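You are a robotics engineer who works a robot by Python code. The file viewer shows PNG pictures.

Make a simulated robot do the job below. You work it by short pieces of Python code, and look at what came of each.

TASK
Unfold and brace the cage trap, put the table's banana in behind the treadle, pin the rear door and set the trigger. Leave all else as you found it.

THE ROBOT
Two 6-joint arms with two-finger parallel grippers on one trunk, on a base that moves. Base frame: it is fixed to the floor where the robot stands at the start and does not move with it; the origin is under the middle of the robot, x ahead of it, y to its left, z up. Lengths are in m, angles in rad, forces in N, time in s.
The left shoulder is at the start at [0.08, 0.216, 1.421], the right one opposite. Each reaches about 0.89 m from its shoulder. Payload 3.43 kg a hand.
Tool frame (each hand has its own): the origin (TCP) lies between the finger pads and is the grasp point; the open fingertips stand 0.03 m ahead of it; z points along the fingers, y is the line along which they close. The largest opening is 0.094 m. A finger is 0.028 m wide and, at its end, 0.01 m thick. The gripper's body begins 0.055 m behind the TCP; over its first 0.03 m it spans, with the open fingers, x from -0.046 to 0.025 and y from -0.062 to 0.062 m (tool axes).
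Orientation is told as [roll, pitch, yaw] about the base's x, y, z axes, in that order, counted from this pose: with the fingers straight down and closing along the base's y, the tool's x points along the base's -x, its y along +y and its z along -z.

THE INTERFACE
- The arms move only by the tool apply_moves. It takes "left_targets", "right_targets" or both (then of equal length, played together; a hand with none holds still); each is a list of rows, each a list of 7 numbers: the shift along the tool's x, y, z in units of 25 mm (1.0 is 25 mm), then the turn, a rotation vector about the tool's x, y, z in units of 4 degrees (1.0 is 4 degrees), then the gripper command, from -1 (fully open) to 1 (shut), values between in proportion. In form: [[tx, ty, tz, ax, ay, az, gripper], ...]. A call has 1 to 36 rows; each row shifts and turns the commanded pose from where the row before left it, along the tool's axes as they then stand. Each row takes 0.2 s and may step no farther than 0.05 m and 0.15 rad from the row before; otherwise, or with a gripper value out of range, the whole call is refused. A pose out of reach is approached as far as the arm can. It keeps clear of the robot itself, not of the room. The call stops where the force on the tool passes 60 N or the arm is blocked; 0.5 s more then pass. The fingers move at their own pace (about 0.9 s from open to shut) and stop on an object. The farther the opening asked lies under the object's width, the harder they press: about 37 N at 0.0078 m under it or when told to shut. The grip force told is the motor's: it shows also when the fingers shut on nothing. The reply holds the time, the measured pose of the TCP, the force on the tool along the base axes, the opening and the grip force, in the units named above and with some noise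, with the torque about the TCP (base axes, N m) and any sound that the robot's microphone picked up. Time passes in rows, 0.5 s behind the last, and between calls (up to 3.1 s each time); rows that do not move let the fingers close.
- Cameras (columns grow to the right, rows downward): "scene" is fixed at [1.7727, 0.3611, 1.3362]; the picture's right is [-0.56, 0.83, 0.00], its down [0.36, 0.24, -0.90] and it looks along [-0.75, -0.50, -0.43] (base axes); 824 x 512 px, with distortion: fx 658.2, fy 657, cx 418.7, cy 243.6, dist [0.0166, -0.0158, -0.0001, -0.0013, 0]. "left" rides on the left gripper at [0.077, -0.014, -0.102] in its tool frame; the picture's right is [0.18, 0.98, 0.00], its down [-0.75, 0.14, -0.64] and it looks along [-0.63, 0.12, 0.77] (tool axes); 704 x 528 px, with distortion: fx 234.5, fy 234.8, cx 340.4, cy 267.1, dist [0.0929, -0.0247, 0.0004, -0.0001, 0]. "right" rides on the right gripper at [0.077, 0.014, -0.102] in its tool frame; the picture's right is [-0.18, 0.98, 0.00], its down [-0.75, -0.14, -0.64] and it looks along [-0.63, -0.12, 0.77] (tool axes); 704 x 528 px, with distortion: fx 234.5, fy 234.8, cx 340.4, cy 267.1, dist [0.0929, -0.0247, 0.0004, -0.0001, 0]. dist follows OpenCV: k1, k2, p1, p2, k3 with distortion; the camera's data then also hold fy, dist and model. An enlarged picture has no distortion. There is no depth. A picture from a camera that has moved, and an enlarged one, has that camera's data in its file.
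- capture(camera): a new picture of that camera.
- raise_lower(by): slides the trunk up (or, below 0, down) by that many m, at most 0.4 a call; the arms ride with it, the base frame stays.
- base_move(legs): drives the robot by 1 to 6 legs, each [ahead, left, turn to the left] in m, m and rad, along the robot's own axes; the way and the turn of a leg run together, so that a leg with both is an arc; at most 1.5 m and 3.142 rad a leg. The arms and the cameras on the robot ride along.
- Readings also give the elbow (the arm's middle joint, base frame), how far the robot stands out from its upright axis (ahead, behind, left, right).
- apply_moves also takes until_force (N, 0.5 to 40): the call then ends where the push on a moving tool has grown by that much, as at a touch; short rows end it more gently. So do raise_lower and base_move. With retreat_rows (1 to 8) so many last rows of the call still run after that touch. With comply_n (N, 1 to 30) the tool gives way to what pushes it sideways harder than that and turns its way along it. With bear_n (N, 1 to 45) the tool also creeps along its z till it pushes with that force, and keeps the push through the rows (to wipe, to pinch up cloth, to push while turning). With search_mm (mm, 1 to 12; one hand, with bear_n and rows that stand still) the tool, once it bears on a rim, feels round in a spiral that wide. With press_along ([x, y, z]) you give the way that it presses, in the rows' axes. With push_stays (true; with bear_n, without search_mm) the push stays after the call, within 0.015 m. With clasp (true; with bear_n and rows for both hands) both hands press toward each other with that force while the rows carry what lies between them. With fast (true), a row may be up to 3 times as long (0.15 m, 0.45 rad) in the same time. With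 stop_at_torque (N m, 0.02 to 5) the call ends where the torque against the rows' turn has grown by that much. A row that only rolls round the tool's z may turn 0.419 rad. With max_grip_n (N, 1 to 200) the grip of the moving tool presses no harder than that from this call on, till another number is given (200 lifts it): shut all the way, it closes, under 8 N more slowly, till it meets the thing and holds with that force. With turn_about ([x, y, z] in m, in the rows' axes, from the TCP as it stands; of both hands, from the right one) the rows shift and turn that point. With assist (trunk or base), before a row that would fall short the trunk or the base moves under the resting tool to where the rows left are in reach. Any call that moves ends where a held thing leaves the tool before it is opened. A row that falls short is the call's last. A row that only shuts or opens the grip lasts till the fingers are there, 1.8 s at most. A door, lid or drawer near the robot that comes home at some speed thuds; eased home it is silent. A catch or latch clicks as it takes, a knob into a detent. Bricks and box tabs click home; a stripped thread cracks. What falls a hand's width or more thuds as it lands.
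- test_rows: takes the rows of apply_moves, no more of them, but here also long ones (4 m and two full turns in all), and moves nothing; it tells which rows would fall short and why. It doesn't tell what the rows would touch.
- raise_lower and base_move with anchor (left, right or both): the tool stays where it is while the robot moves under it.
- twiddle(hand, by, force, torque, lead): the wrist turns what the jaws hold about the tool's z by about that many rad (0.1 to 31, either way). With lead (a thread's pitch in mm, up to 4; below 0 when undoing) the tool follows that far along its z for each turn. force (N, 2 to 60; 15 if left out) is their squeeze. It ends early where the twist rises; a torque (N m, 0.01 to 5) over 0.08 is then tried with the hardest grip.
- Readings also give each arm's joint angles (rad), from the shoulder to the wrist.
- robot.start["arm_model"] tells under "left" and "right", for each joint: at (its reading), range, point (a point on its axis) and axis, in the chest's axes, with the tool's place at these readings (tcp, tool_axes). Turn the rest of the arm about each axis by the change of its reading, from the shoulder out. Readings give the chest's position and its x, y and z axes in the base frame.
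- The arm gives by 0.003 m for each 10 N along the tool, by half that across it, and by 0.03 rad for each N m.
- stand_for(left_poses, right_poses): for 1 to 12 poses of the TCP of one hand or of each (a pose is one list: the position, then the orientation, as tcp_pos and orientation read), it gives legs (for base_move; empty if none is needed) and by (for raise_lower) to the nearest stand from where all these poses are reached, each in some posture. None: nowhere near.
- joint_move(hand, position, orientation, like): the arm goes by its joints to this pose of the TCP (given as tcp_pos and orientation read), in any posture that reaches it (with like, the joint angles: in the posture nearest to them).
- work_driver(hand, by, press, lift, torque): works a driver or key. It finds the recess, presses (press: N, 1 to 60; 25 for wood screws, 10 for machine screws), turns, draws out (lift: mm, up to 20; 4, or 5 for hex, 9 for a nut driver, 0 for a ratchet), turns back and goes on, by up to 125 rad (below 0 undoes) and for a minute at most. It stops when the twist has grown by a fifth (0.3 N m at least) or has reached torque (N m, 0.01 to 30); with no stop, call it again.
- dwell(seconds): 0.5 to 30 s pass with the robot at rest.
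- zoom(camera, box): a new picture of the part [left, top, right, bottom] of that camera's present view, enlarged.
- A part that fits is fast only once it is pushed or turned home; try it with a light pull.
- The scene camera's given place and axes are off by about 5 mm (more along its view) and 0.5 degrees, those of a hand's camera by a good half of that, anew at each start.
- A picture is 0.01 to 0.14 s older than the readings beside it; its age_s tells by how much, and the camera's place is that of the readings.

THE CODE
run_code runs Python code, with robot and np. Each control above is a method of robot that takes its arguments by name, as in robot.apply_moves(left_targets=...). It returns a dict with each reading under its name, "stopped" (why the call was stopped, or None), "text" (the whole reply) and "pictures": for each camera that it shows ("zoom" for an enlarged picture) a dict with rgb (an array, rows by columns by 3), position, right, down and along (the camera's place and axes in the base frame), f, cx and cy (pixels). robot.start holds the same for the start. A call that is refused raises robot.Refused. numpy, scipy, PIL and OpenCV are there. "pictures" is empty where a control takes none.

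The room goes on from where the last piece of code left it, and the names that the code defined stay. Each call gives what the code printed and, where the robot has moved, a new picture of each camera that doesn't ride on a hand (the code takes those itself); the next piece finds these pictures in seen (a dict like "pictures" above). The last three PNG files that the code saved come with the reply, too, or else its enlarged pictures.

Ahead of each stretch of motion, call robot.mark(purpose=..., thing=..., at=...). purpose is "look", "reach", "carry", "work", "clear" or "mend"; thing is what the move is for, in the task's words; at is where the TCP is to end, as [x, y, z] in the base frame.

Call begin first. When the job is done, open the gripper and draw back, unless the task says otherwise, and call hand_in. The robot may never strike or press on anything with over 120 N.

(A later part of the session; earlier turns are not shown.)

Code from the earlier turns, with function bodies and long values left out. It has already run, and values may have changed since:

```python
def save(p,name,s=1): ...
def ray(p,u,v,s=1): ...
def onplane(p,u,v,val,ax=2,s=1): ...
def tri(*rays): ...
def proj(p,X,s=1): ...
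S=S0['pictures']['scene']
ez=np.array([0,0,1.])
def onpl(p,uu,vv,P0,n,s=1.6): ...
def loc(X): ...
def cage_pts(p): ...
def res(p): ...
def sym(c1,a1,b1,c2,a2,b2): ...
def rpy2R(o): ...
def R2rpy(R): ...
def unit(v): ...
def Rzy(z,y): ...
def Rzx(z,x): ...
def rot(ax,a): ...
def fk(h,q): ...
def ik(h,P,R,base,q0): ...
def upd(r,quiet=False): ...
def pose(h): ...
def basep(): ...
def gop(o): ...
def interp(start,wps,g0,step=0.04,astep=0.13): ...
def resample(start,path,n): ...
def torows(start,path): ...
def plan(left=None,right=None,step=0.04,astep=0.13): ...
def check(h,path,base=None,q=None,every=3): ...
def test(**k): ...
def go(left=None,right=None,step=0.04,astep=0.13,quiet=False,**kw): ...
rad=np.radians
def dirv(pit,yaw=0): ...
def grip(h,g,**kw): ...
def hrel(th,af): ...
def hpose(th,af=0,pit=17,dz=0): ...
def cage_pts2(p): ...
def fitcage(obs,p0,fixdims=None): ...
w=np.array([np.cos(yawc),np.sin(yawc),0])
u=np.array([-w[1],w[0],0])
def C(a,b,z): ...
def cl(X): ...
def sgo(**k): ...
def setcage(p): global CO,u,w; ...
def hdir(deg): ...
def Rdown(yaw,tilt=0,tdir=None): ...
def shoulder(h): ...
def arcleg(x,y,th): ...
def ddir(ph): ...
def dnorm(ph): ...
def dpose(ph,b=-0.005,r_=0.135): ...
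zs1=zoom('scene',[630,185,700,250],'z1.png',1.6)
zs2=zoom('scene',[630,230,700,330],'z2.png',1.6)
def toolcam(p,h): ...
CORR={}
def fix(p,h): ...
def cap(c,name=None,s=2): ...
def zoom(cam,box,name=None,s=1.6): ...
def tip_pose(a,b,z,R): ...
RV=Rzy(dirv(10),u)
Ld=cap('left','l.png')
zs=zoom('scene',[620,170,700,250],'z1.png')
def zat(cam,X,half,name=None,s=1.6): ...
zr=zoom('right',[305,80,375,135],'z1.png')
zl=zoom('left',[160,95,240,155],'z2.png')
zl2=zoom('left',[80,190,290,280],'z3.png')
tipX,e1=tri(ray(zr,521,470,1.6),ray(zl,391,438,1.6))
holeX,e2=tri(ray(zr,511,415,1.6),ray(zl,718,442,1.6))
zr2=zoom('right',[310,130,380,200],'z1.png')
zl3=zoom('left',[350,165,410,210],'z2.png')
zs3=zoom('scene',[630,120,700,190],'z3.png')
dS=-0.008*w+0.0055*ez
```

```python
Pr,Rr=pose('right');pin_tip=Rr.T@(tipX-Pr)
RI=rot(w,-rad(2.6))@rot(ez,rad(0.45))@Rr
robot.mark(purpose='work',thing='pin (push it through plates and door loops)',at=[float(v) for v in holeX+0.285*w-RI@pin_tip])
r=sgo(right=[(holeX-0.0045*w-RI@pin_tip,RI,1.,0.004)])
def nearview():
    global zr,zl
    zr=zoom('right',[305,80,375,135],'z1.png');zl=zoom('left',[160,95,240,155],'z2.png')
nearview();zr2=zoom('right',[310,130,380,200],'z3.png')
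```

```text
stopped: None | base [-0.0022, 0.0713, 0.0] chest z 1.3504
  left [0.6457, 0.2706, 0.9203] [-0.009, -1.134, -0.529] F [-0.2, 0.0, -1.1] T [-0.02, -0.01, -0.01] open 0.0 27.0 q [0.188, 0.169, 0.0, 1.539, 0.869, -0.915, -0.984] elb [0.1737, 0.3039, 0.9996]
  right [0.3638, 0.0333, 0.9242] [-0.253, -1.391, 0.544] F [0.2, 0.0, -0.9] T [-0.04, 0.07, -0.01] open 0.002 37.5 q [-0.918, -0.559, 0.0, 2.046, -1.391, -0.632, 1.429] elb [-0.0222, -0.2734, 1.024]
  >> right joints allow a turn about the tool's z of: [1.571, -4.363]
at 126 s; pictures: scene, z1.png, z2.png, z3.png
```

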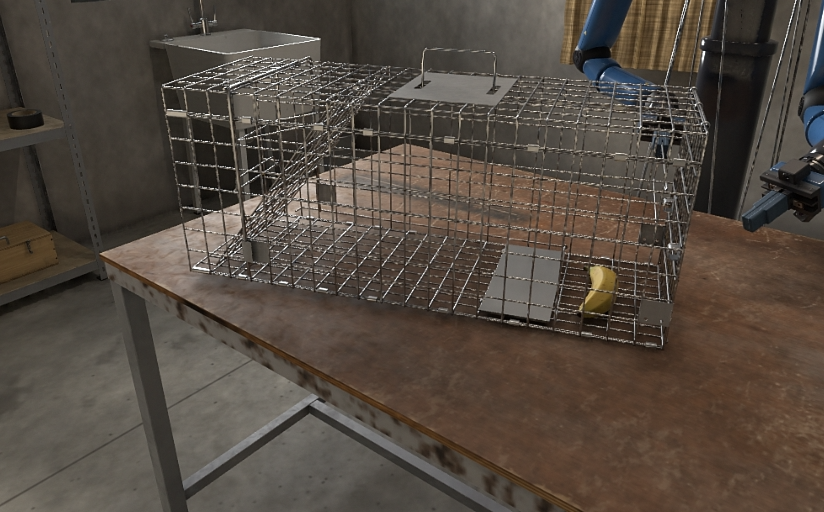

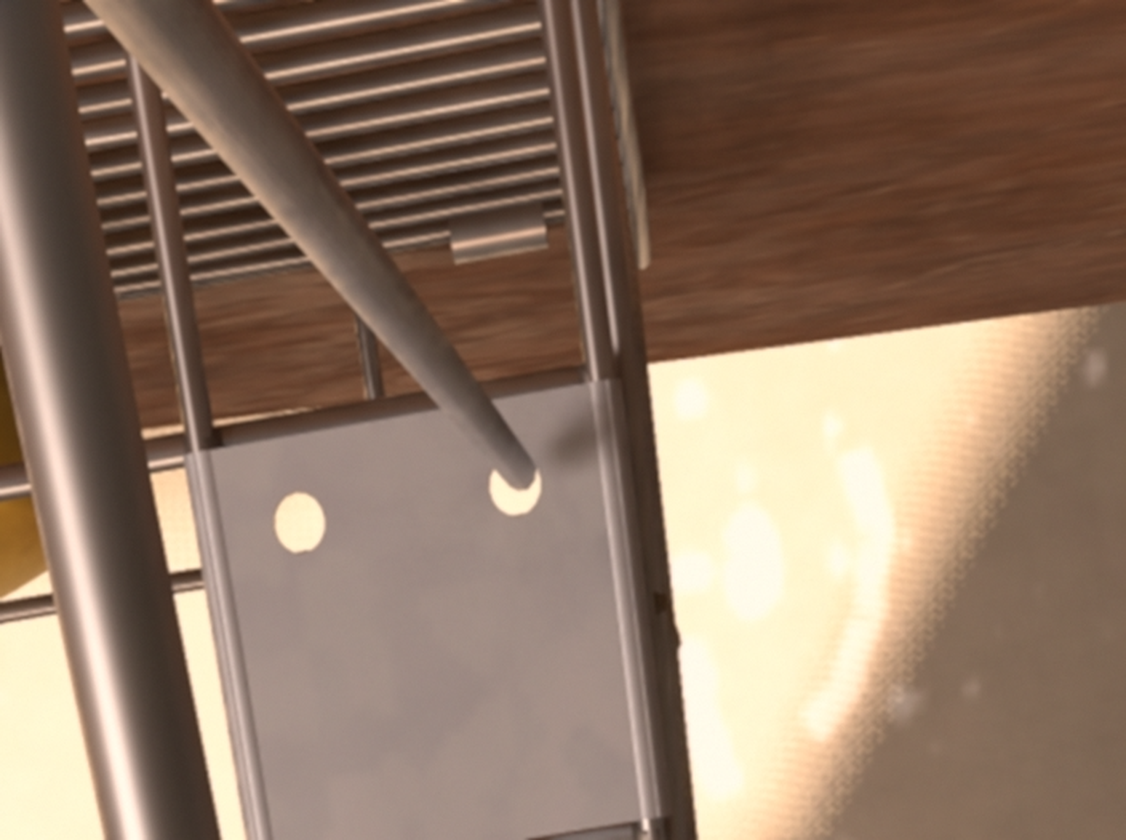

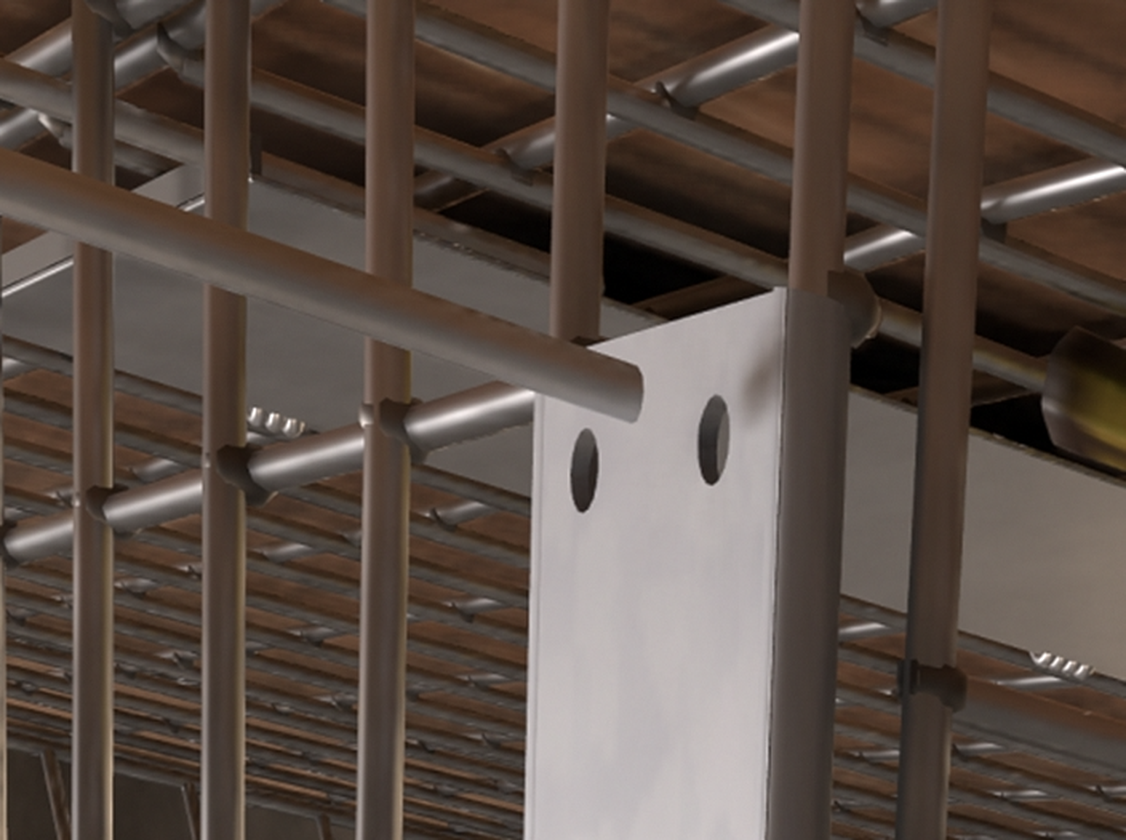

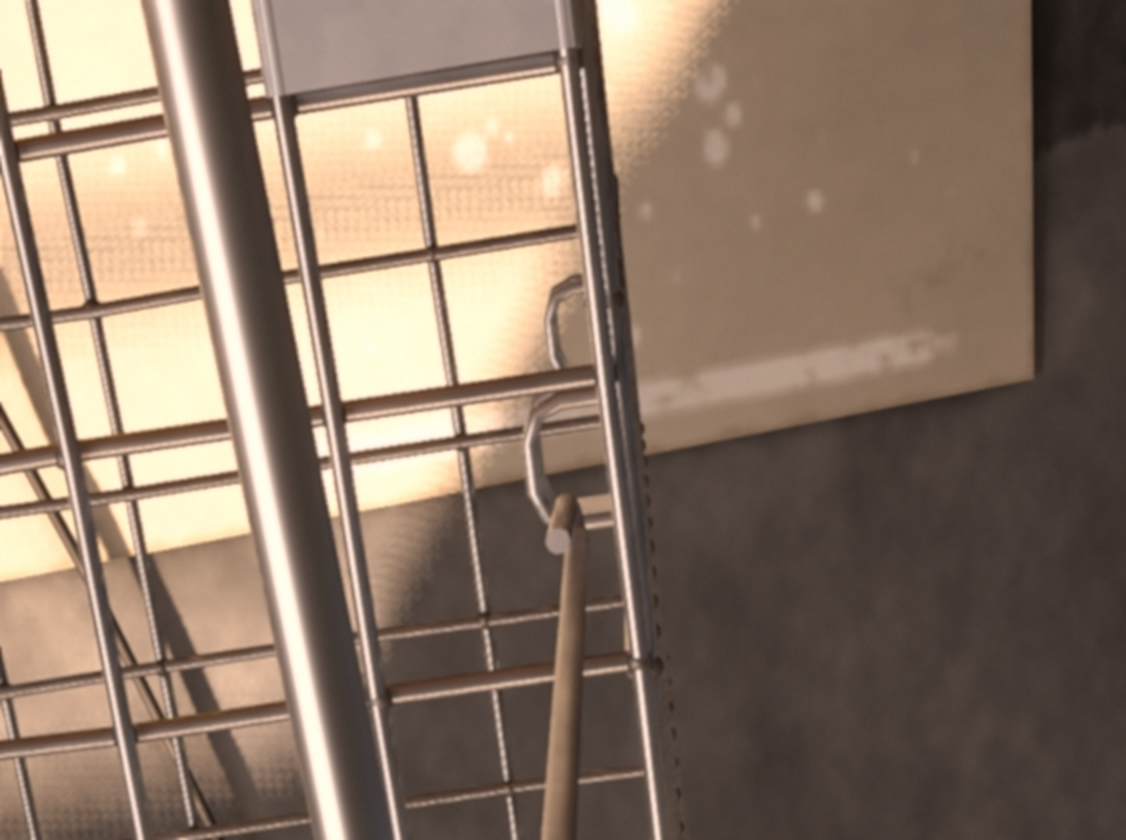

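```python
def nudge(h,ds,step=0.004,**kw):
    P,R=pose(h);ds=np.atleast_2d(np.array(ds,float));return go(**{h:[(P+d[0]*u+d[1]*w+d[2]*ez,R,None,step) for d in ds]},**kw)
t_,_=tri(ray(zr,521,470,1.6),ray(zl,637,393,1.6));h_,_=tri(ray(zr,515,486,1.6),ray(zl,713,440,1.6));d=cl(h_)-cl(t_);print(d)
r=nudge('right',[[d[0],0.0015,d[2]]],quiet=True)
nearview()
```

```text
[-0.0009  0.0044  0.001 ]
at 126 s; pictures: scene, z1.png, z2.png
```

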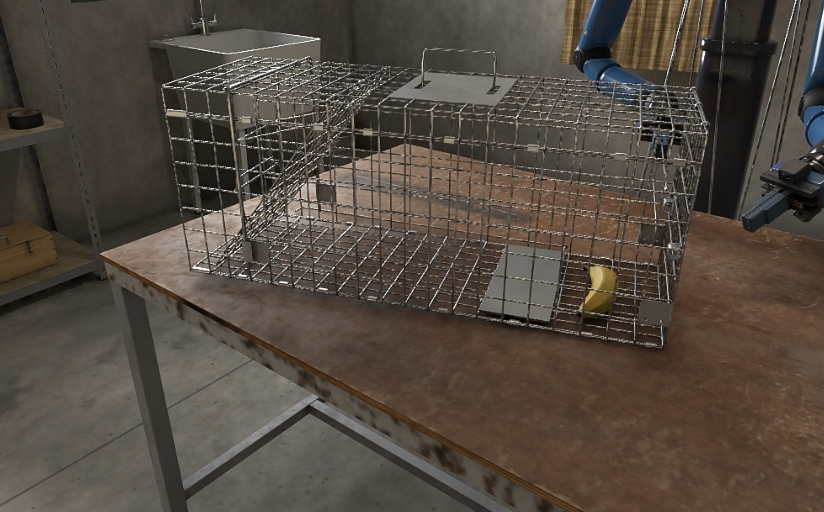

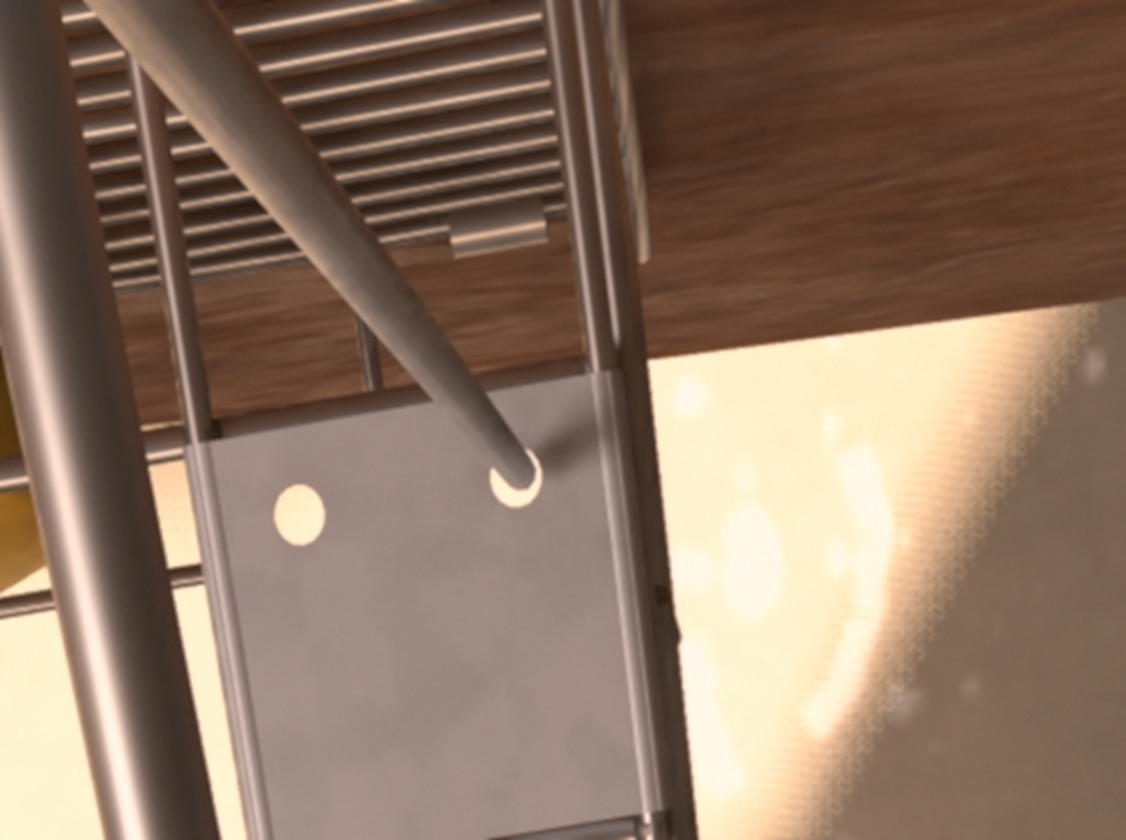

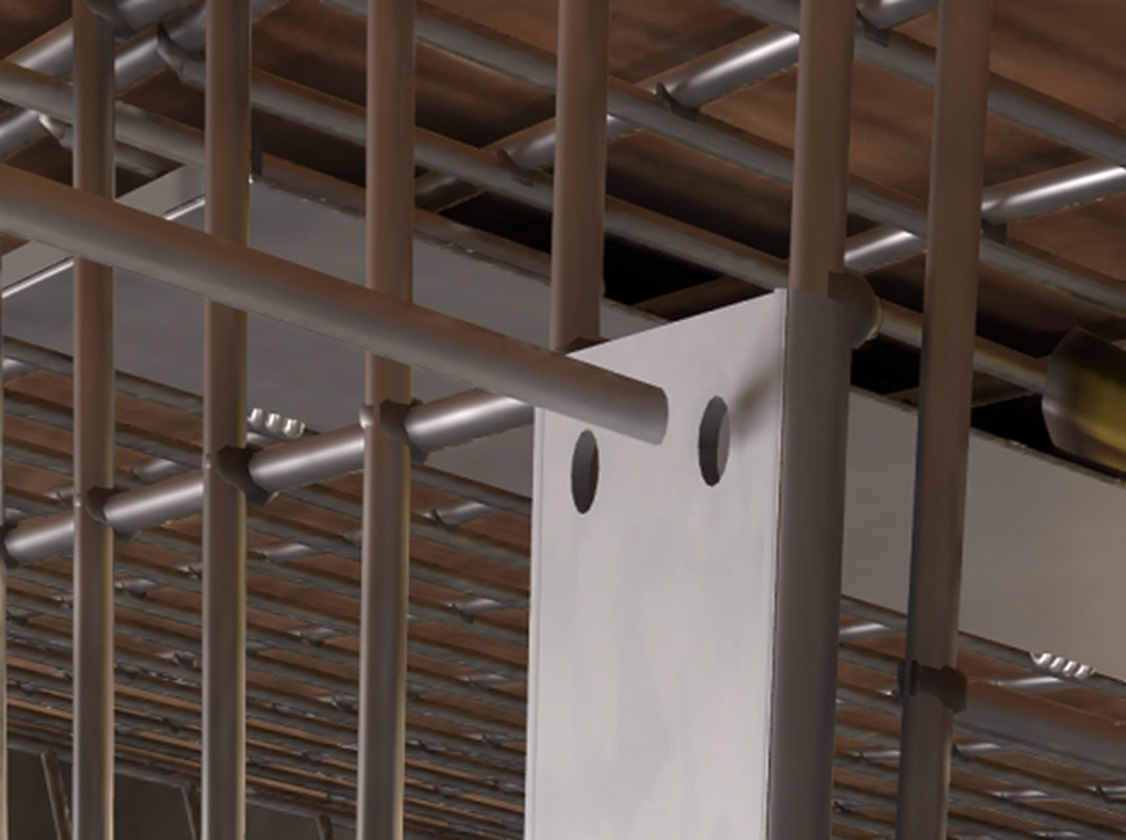

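```python
P_before=pose('right')[0]
r=nudge('right',[[-0.0005,0.001,0.0003],[-0.0005,0.003,0.0003],[-0.0005,0.005,0.0003],[-0.0005,0.008,0.0003],[-0.0005,0.062,0.0003]],step=0.005,until_force=2.5)
print(cl(pose('right')[0])-cl(P_before))
zr2=zoom('right',[290,90,400,200],'z1.png');zl=zoom('left',[130,90,330,260],'z2.png');zs=zoom('scene',[620,170,700,250],'z3.png')
```

```text
stopped: None | base [-0.0022, 0.0713, 0.0] chest z 1.3504
  left [0.6457, 0.2706, 0.9202] [-0.009, -1.134, -0.529] F [1.0, -0.2, 0.7] T [0.03, 0.04, -0.01] open 0.0 27.4 q [0.188, 0.169, 0.0, 1.539, 0.869, -0.915, -0.984] elb [0.1737, 0.3039, 0.9996]
  right [0.4248, 0.0527, 0.9273] [-0.249, -1.392, 0.54] F [0.0, 0.5, 0.2] T [0.0, 0.02, 0.02] open 0.002 37.7 q [-0.735, -0.408, 0.0, 1.965, -1.213, -0.473, 1.211] elb [-0.0032, -0.2182, 1.0051]
  >> right joints allow a turn about the tool's z of: [1.745, -4.189]
[-0.0002  0.062   0.0005]
at 130 s; pictures: scene, z1.png, z2.png, z3.png
```

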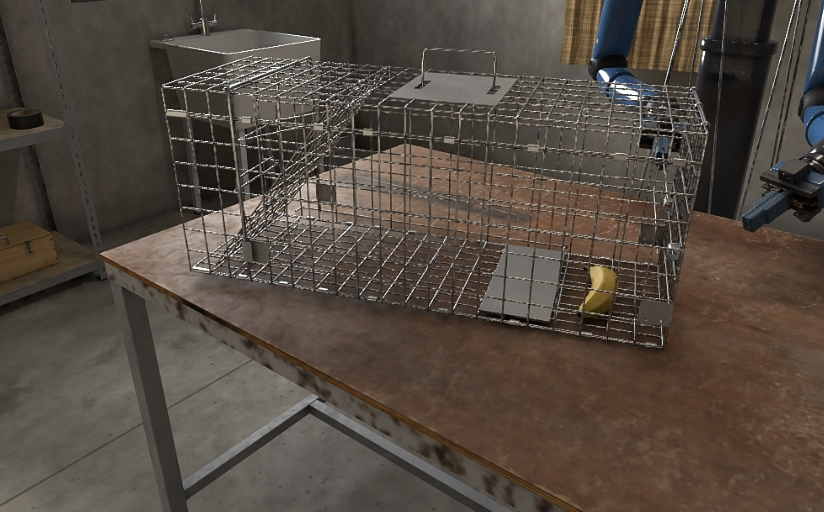

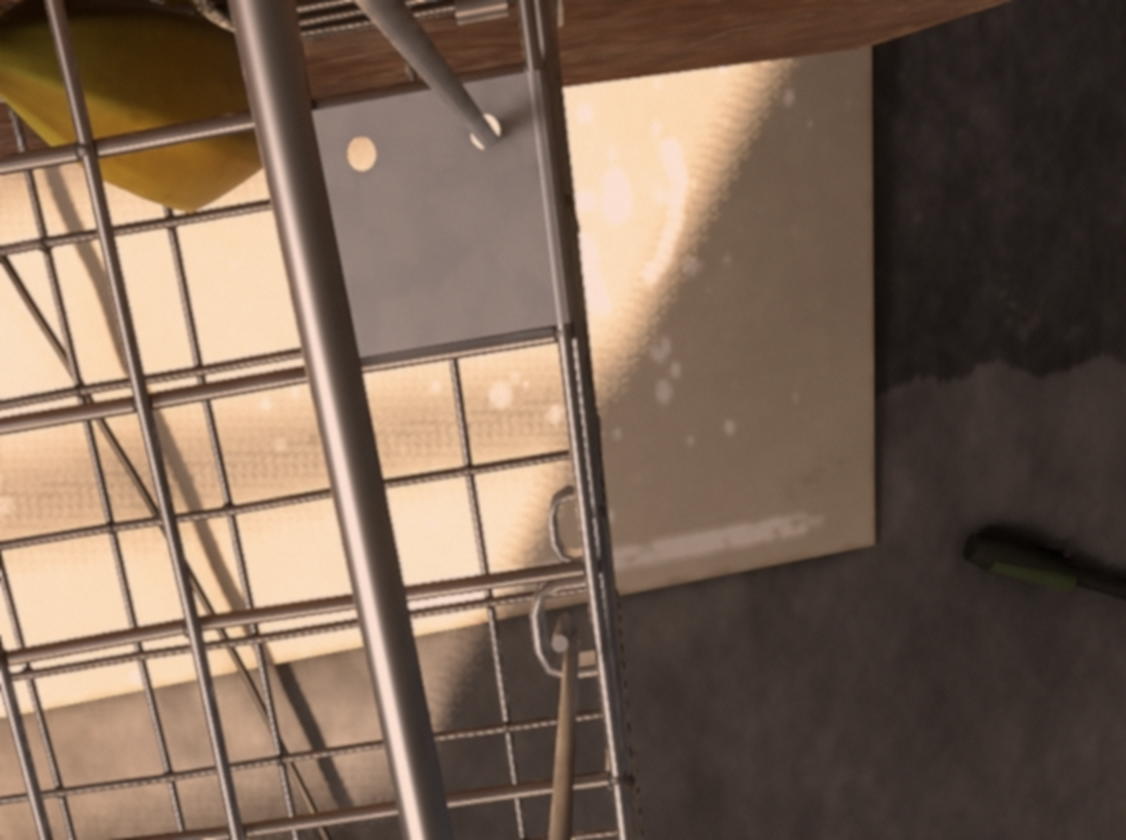

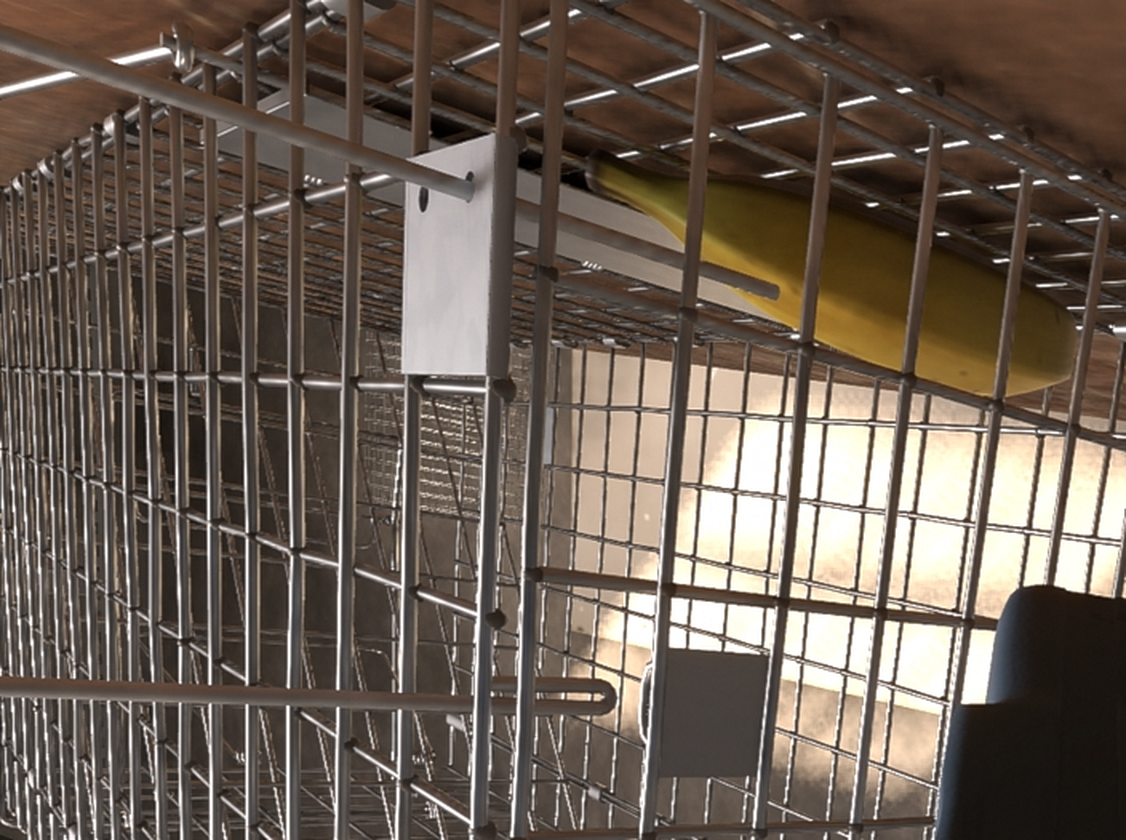

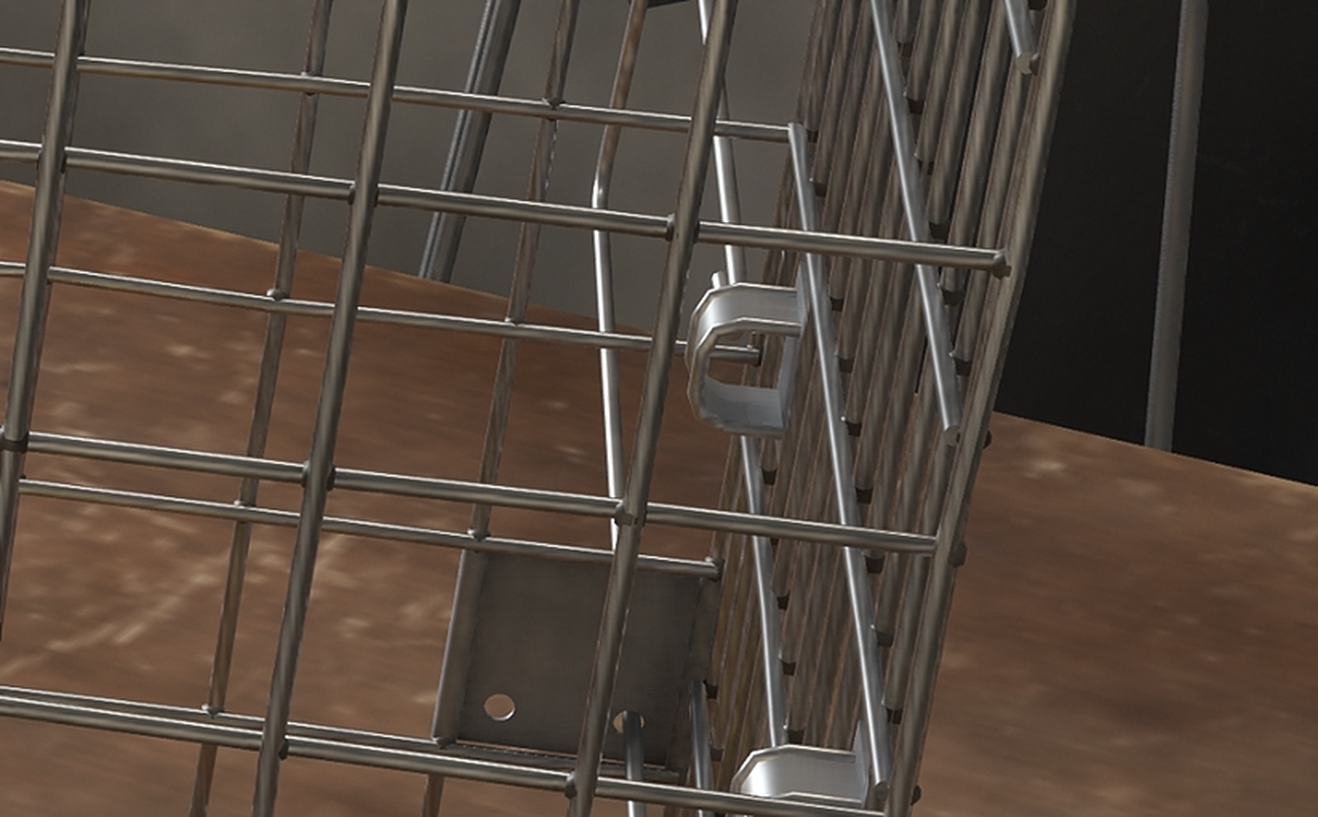

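```python
P_before=pose('right')[0]
r=nudge('right',[[0,0.175,0]],step=0.01,until_force=4)
print(cl(pose('right')[0])-cl(P_before))
zr2=zoom('right',[280,60,410,220],'z1.png');zl3=zoom('left',[335,160,415,250],'z2.png');zs2=zoom('scene',[630,230,700,330],'z3.png')
```

```text
stopped: None | base [-0.0022, 0.0713, 0.0] chest z 1.3504
  left [0.6458, 0.2706, 0.9202] [-0.009, -1.134, -0.529] F [-0.3, 0.2, -0.6] T [0.03, 0.0, 0.0] open 0.0 26.9 q [0.188, 0.169, 0.0, 1.539, 0.869, -0.915, -0.984] elb [0.1737, 0.3039, 0.9996]
  right [0.5928, 0.1047, 0.9287] [-0.25, -1.391, 0.545] F [0.2, 0.3, -0.2] T [0.0, 0.07, -0.01] open 0.002 36.9 q [-0.536, 0.052, 0.0, 1.548, -0.88, -0.323, 0.852] elb [0.1254, -0.118, 0.989]
  >> right joints allow a turn about the tool's z of: [2.094, -3.84]
[0.0005 0.1759 0.0014]
at 137 s; pictures: scene, z1.png, z2.png, z3.png
```

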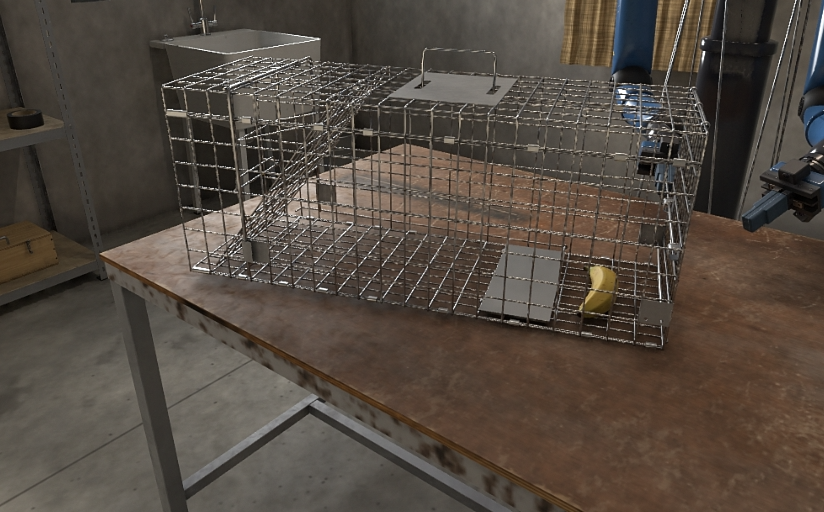

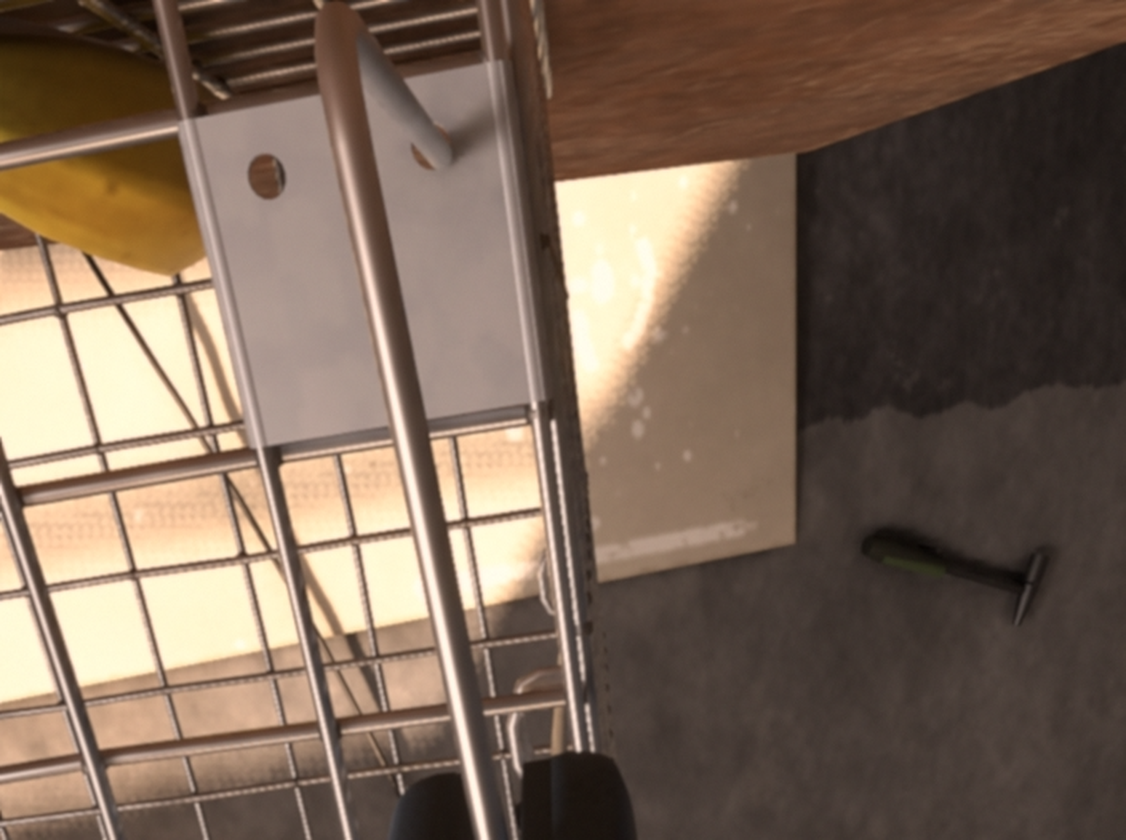

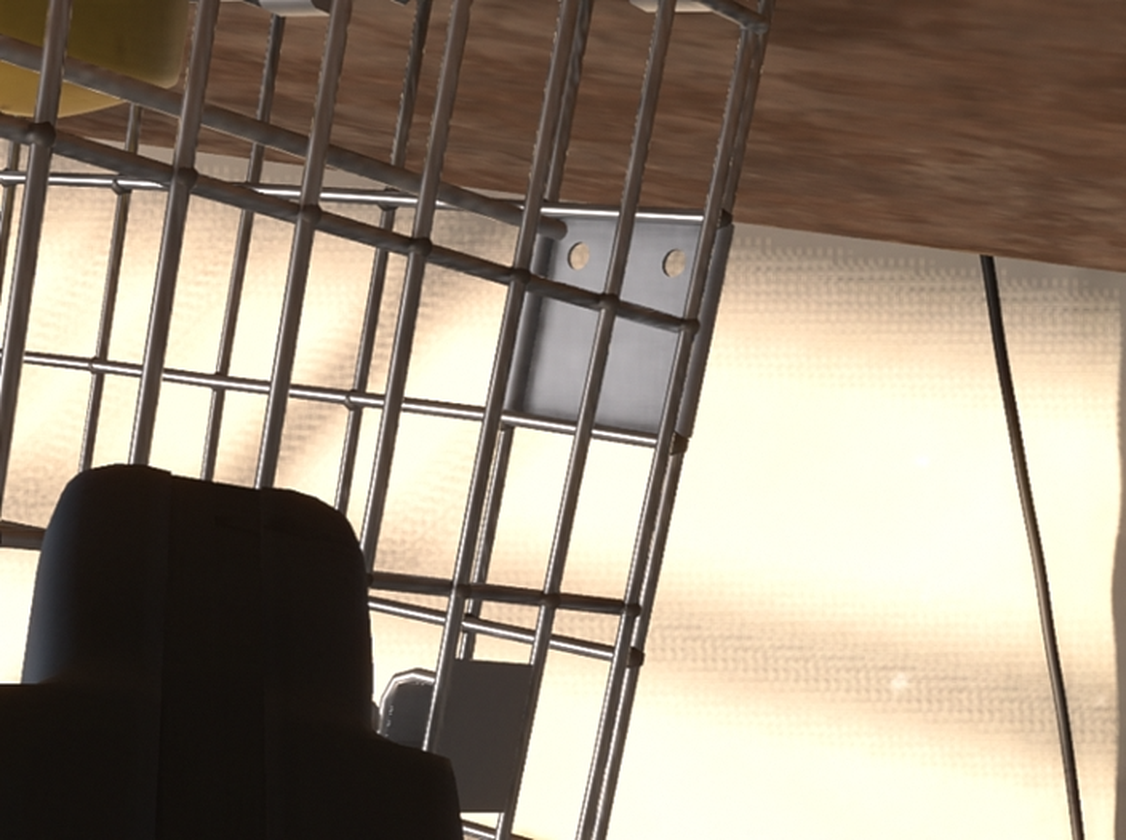

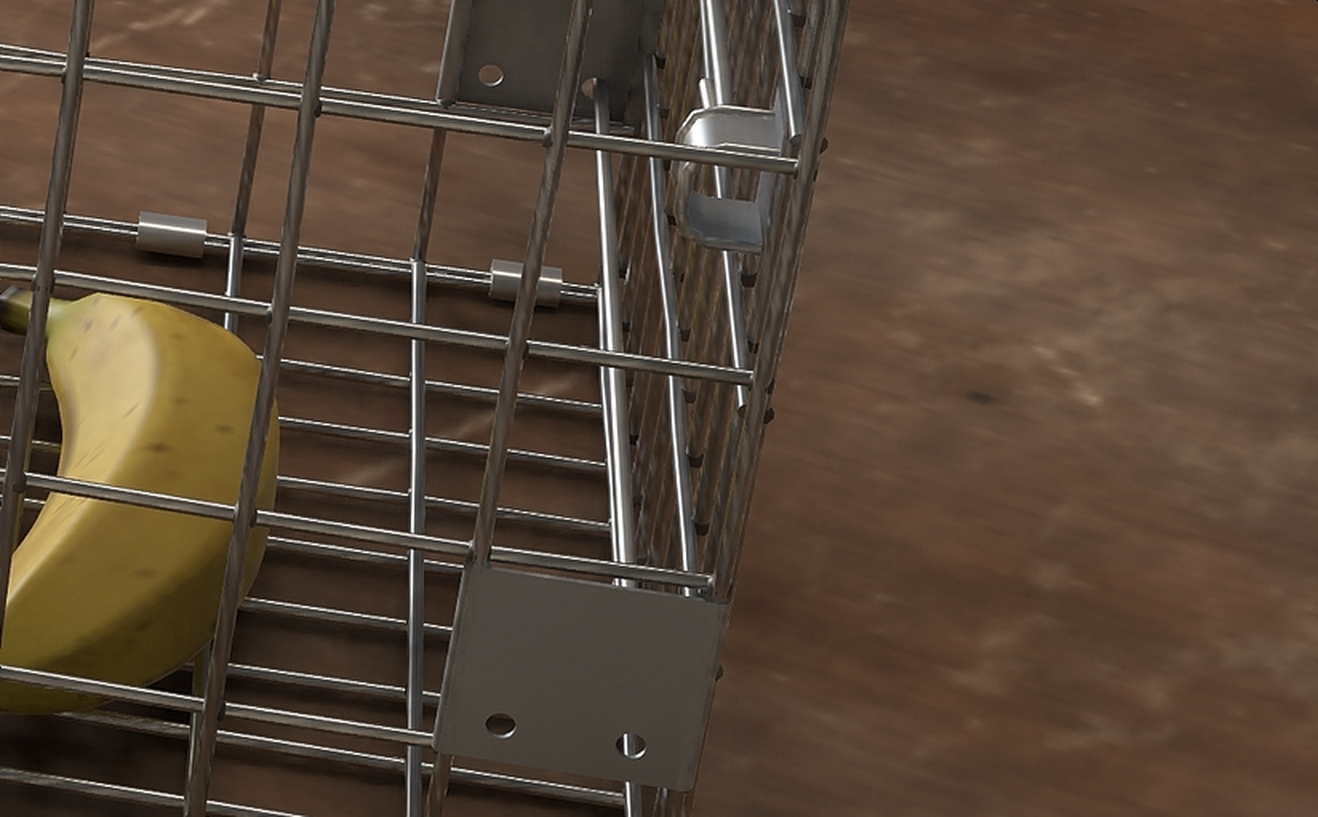

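```python
P_before=pose('right')[0]
r=nudge('right',[[-0.0008,0.006,-0.0008],[-0.0009,0.052,-0.0009]],step=0.004,until_force=3)
print(cl(pose('right')[0])-cl(P_before),cl(pose('right')[0]))
zl=zoom('left',[90,90,300,270],'z1.png');zl3=zoom('left',[335,160,415,250],'z2.png');zs2=zoom('scene',[630,230,700,330],'z3.png')
```

```text
stopped: None | base [-0.0022, 0.0713, 0.0] chest z 1.3504
  left [0.6458, 0.2707, 0.9202] [-0.009, -1.134, -0.529] F [0.2, -0.5, 0.1] T [-0.01, -0.01, 0.0] open 0.0 26.9 q [0.188, 0.169, 0.0, 1.539, 0.869, -0.915, -0.984] elb [0.1737, 0.3039, 0.9996]
  right [0.6426, 0.1187, 0.9267] [-0.248, -1.391, 0.544] F [-0.6, 0.3, -0.6] T [-0.01, 0.05, 0.03] open 0.002 37.5 q [-0.504, 0.197, 0.0, 1.363, -0.913, -0.271, 0.888] elb [0.1704, -0.0961, 1.0034]
  >> right joints allow a turn about the tool's z of: [2.094, -3.84]
[-0.0012  0.0517 -0.002 ] [ 0.7597 -0.0459  0.9267]
at 140 s; pictures: scene, z1.png, z2.png, z3.png
```

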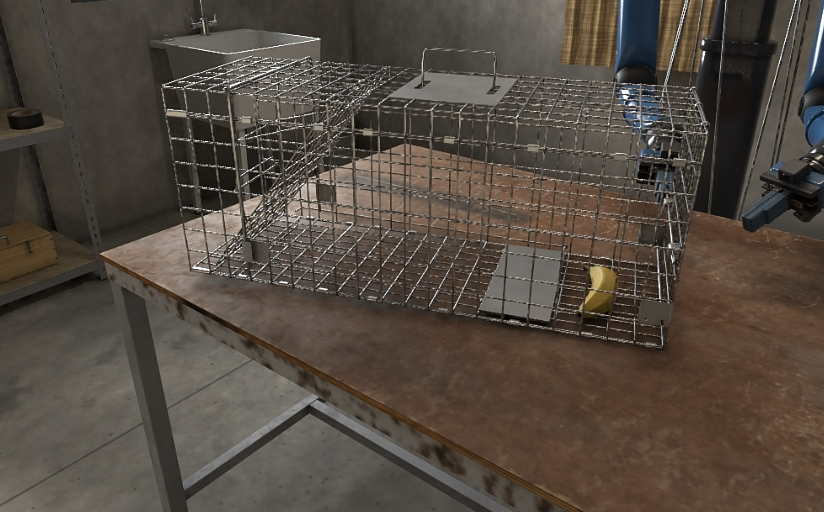

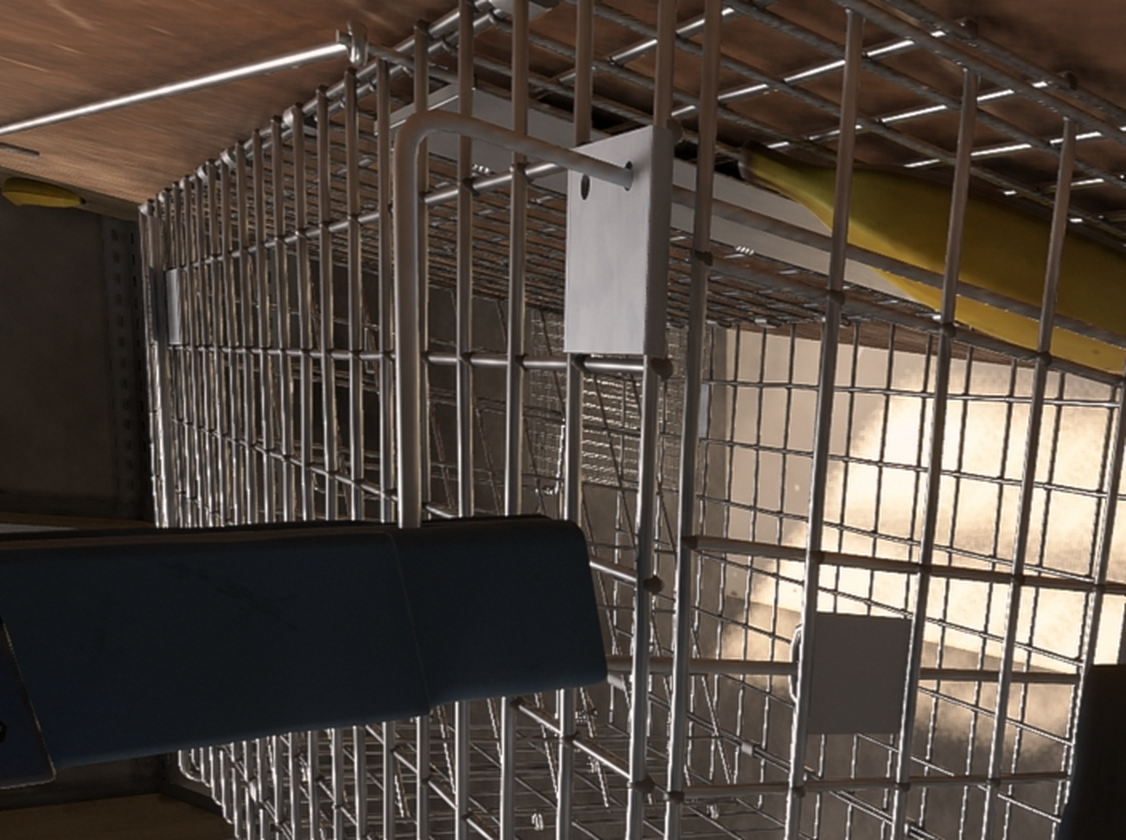

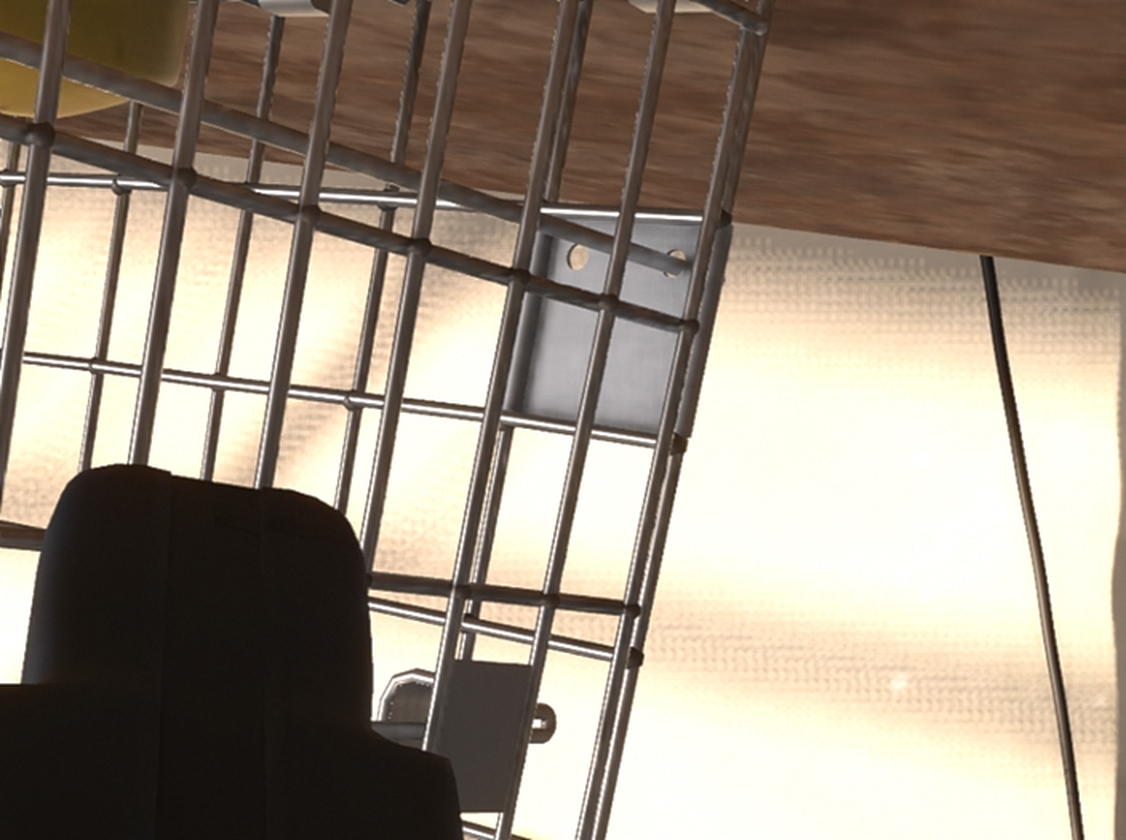

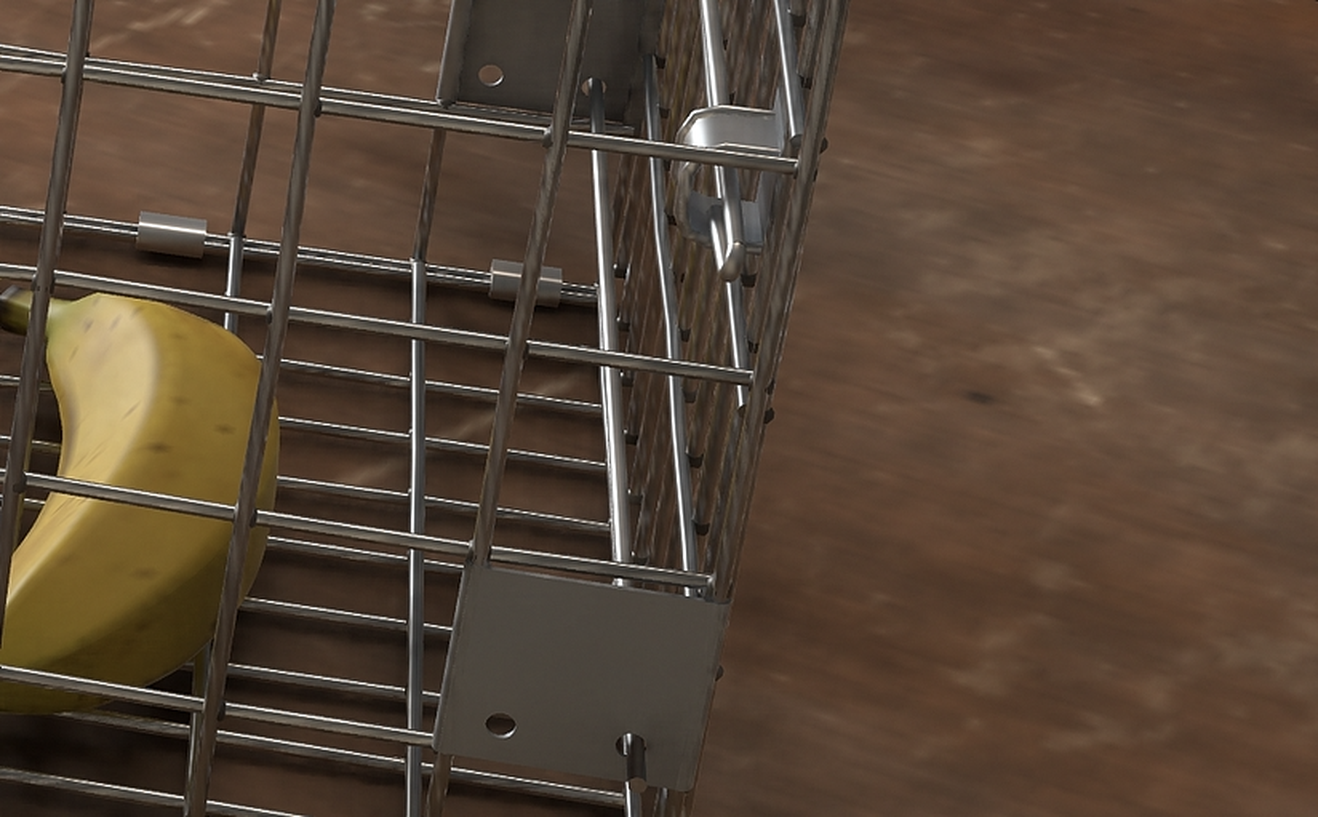

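```python
r=grip('right',gop(0.02))
Pr,Rr=pose('right')
r=sgo(right=[(Pr-0.035*w,Rr,None,0.018),(C(0.754,-0.082,0.908),RV,1.,0.007)])
zl=zoom('left',[50,70,300,270],'z1.png');zs2=zoom('scene',[630,230,700,330],'z3.png');zr=zoom('right',[260,60,420,260],'z2.png')
```

```text
stopped: None | base [-0.0022, 0.0713, 0.0] chest z 1.3504
  left [0.6457, 0.2706, 0.9203] [-0.009, -1.134, -0.529] F [0.0, -0.3, -0.9] T [-0.02, -0.04, -0.01] open 0.0 27.5 q [0.188, 0.169, 0.0, 1.539, 0.869, -0.915, -0.984] elb [0.1737, 0.3039, 0.9996]
  right [0.6431, 0.1187, 0.9275] [-0.248, -1.391, 0.544] F [-0.5, 0.3, 0.7] T [0.02, 0.01, 0.0] open 0.0202 0.1 q [-0.504, 0.199, 0.0, 1.365, -0.908, -0.271, 0.881] elb [0.1713, -0.0922, 1.0036]
  >> left_mean force: [-0.36, -0.25, 0.22]
  >> right_mean force: [0.21, -0.06, -0.21]
  >> right joints allow a turn about the tool's z of: [2.094, -3.84]
stopped: None | base [-0.0022, 0.0713, 0.0] chest z 1.3504
  left [0.6453, 0.2704, 0.9204] [-0.009, -1.134, -0.529] F [-0.6, -0.1, 0.2] T [0.01, 0.0, 0.0] open 0.0 27.0 q [0.188, 0.168, 0.0, 1.541, 0.867, -0.915, -0.983] elb [0.1674, 0.3061, 1.0015]
  right [0.6086, 0.1038, 0.9078] [-0.008, -1.394, 0.308] F [-0.8, 0.3, -0.1] T [-0.02, 0.0, 0.01] open 0.0 28.6 q [-0.506, 0.094, 0.0, 1.436, -0.988, -0.25, 1.009] elb [0.1391, -0.1085, 0.996]
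  >> right joints allow a turn about the tool's z of: [1.92, -4.014]
at 142 s; pictures: scene, z1.png, z3.png, z2.png
```

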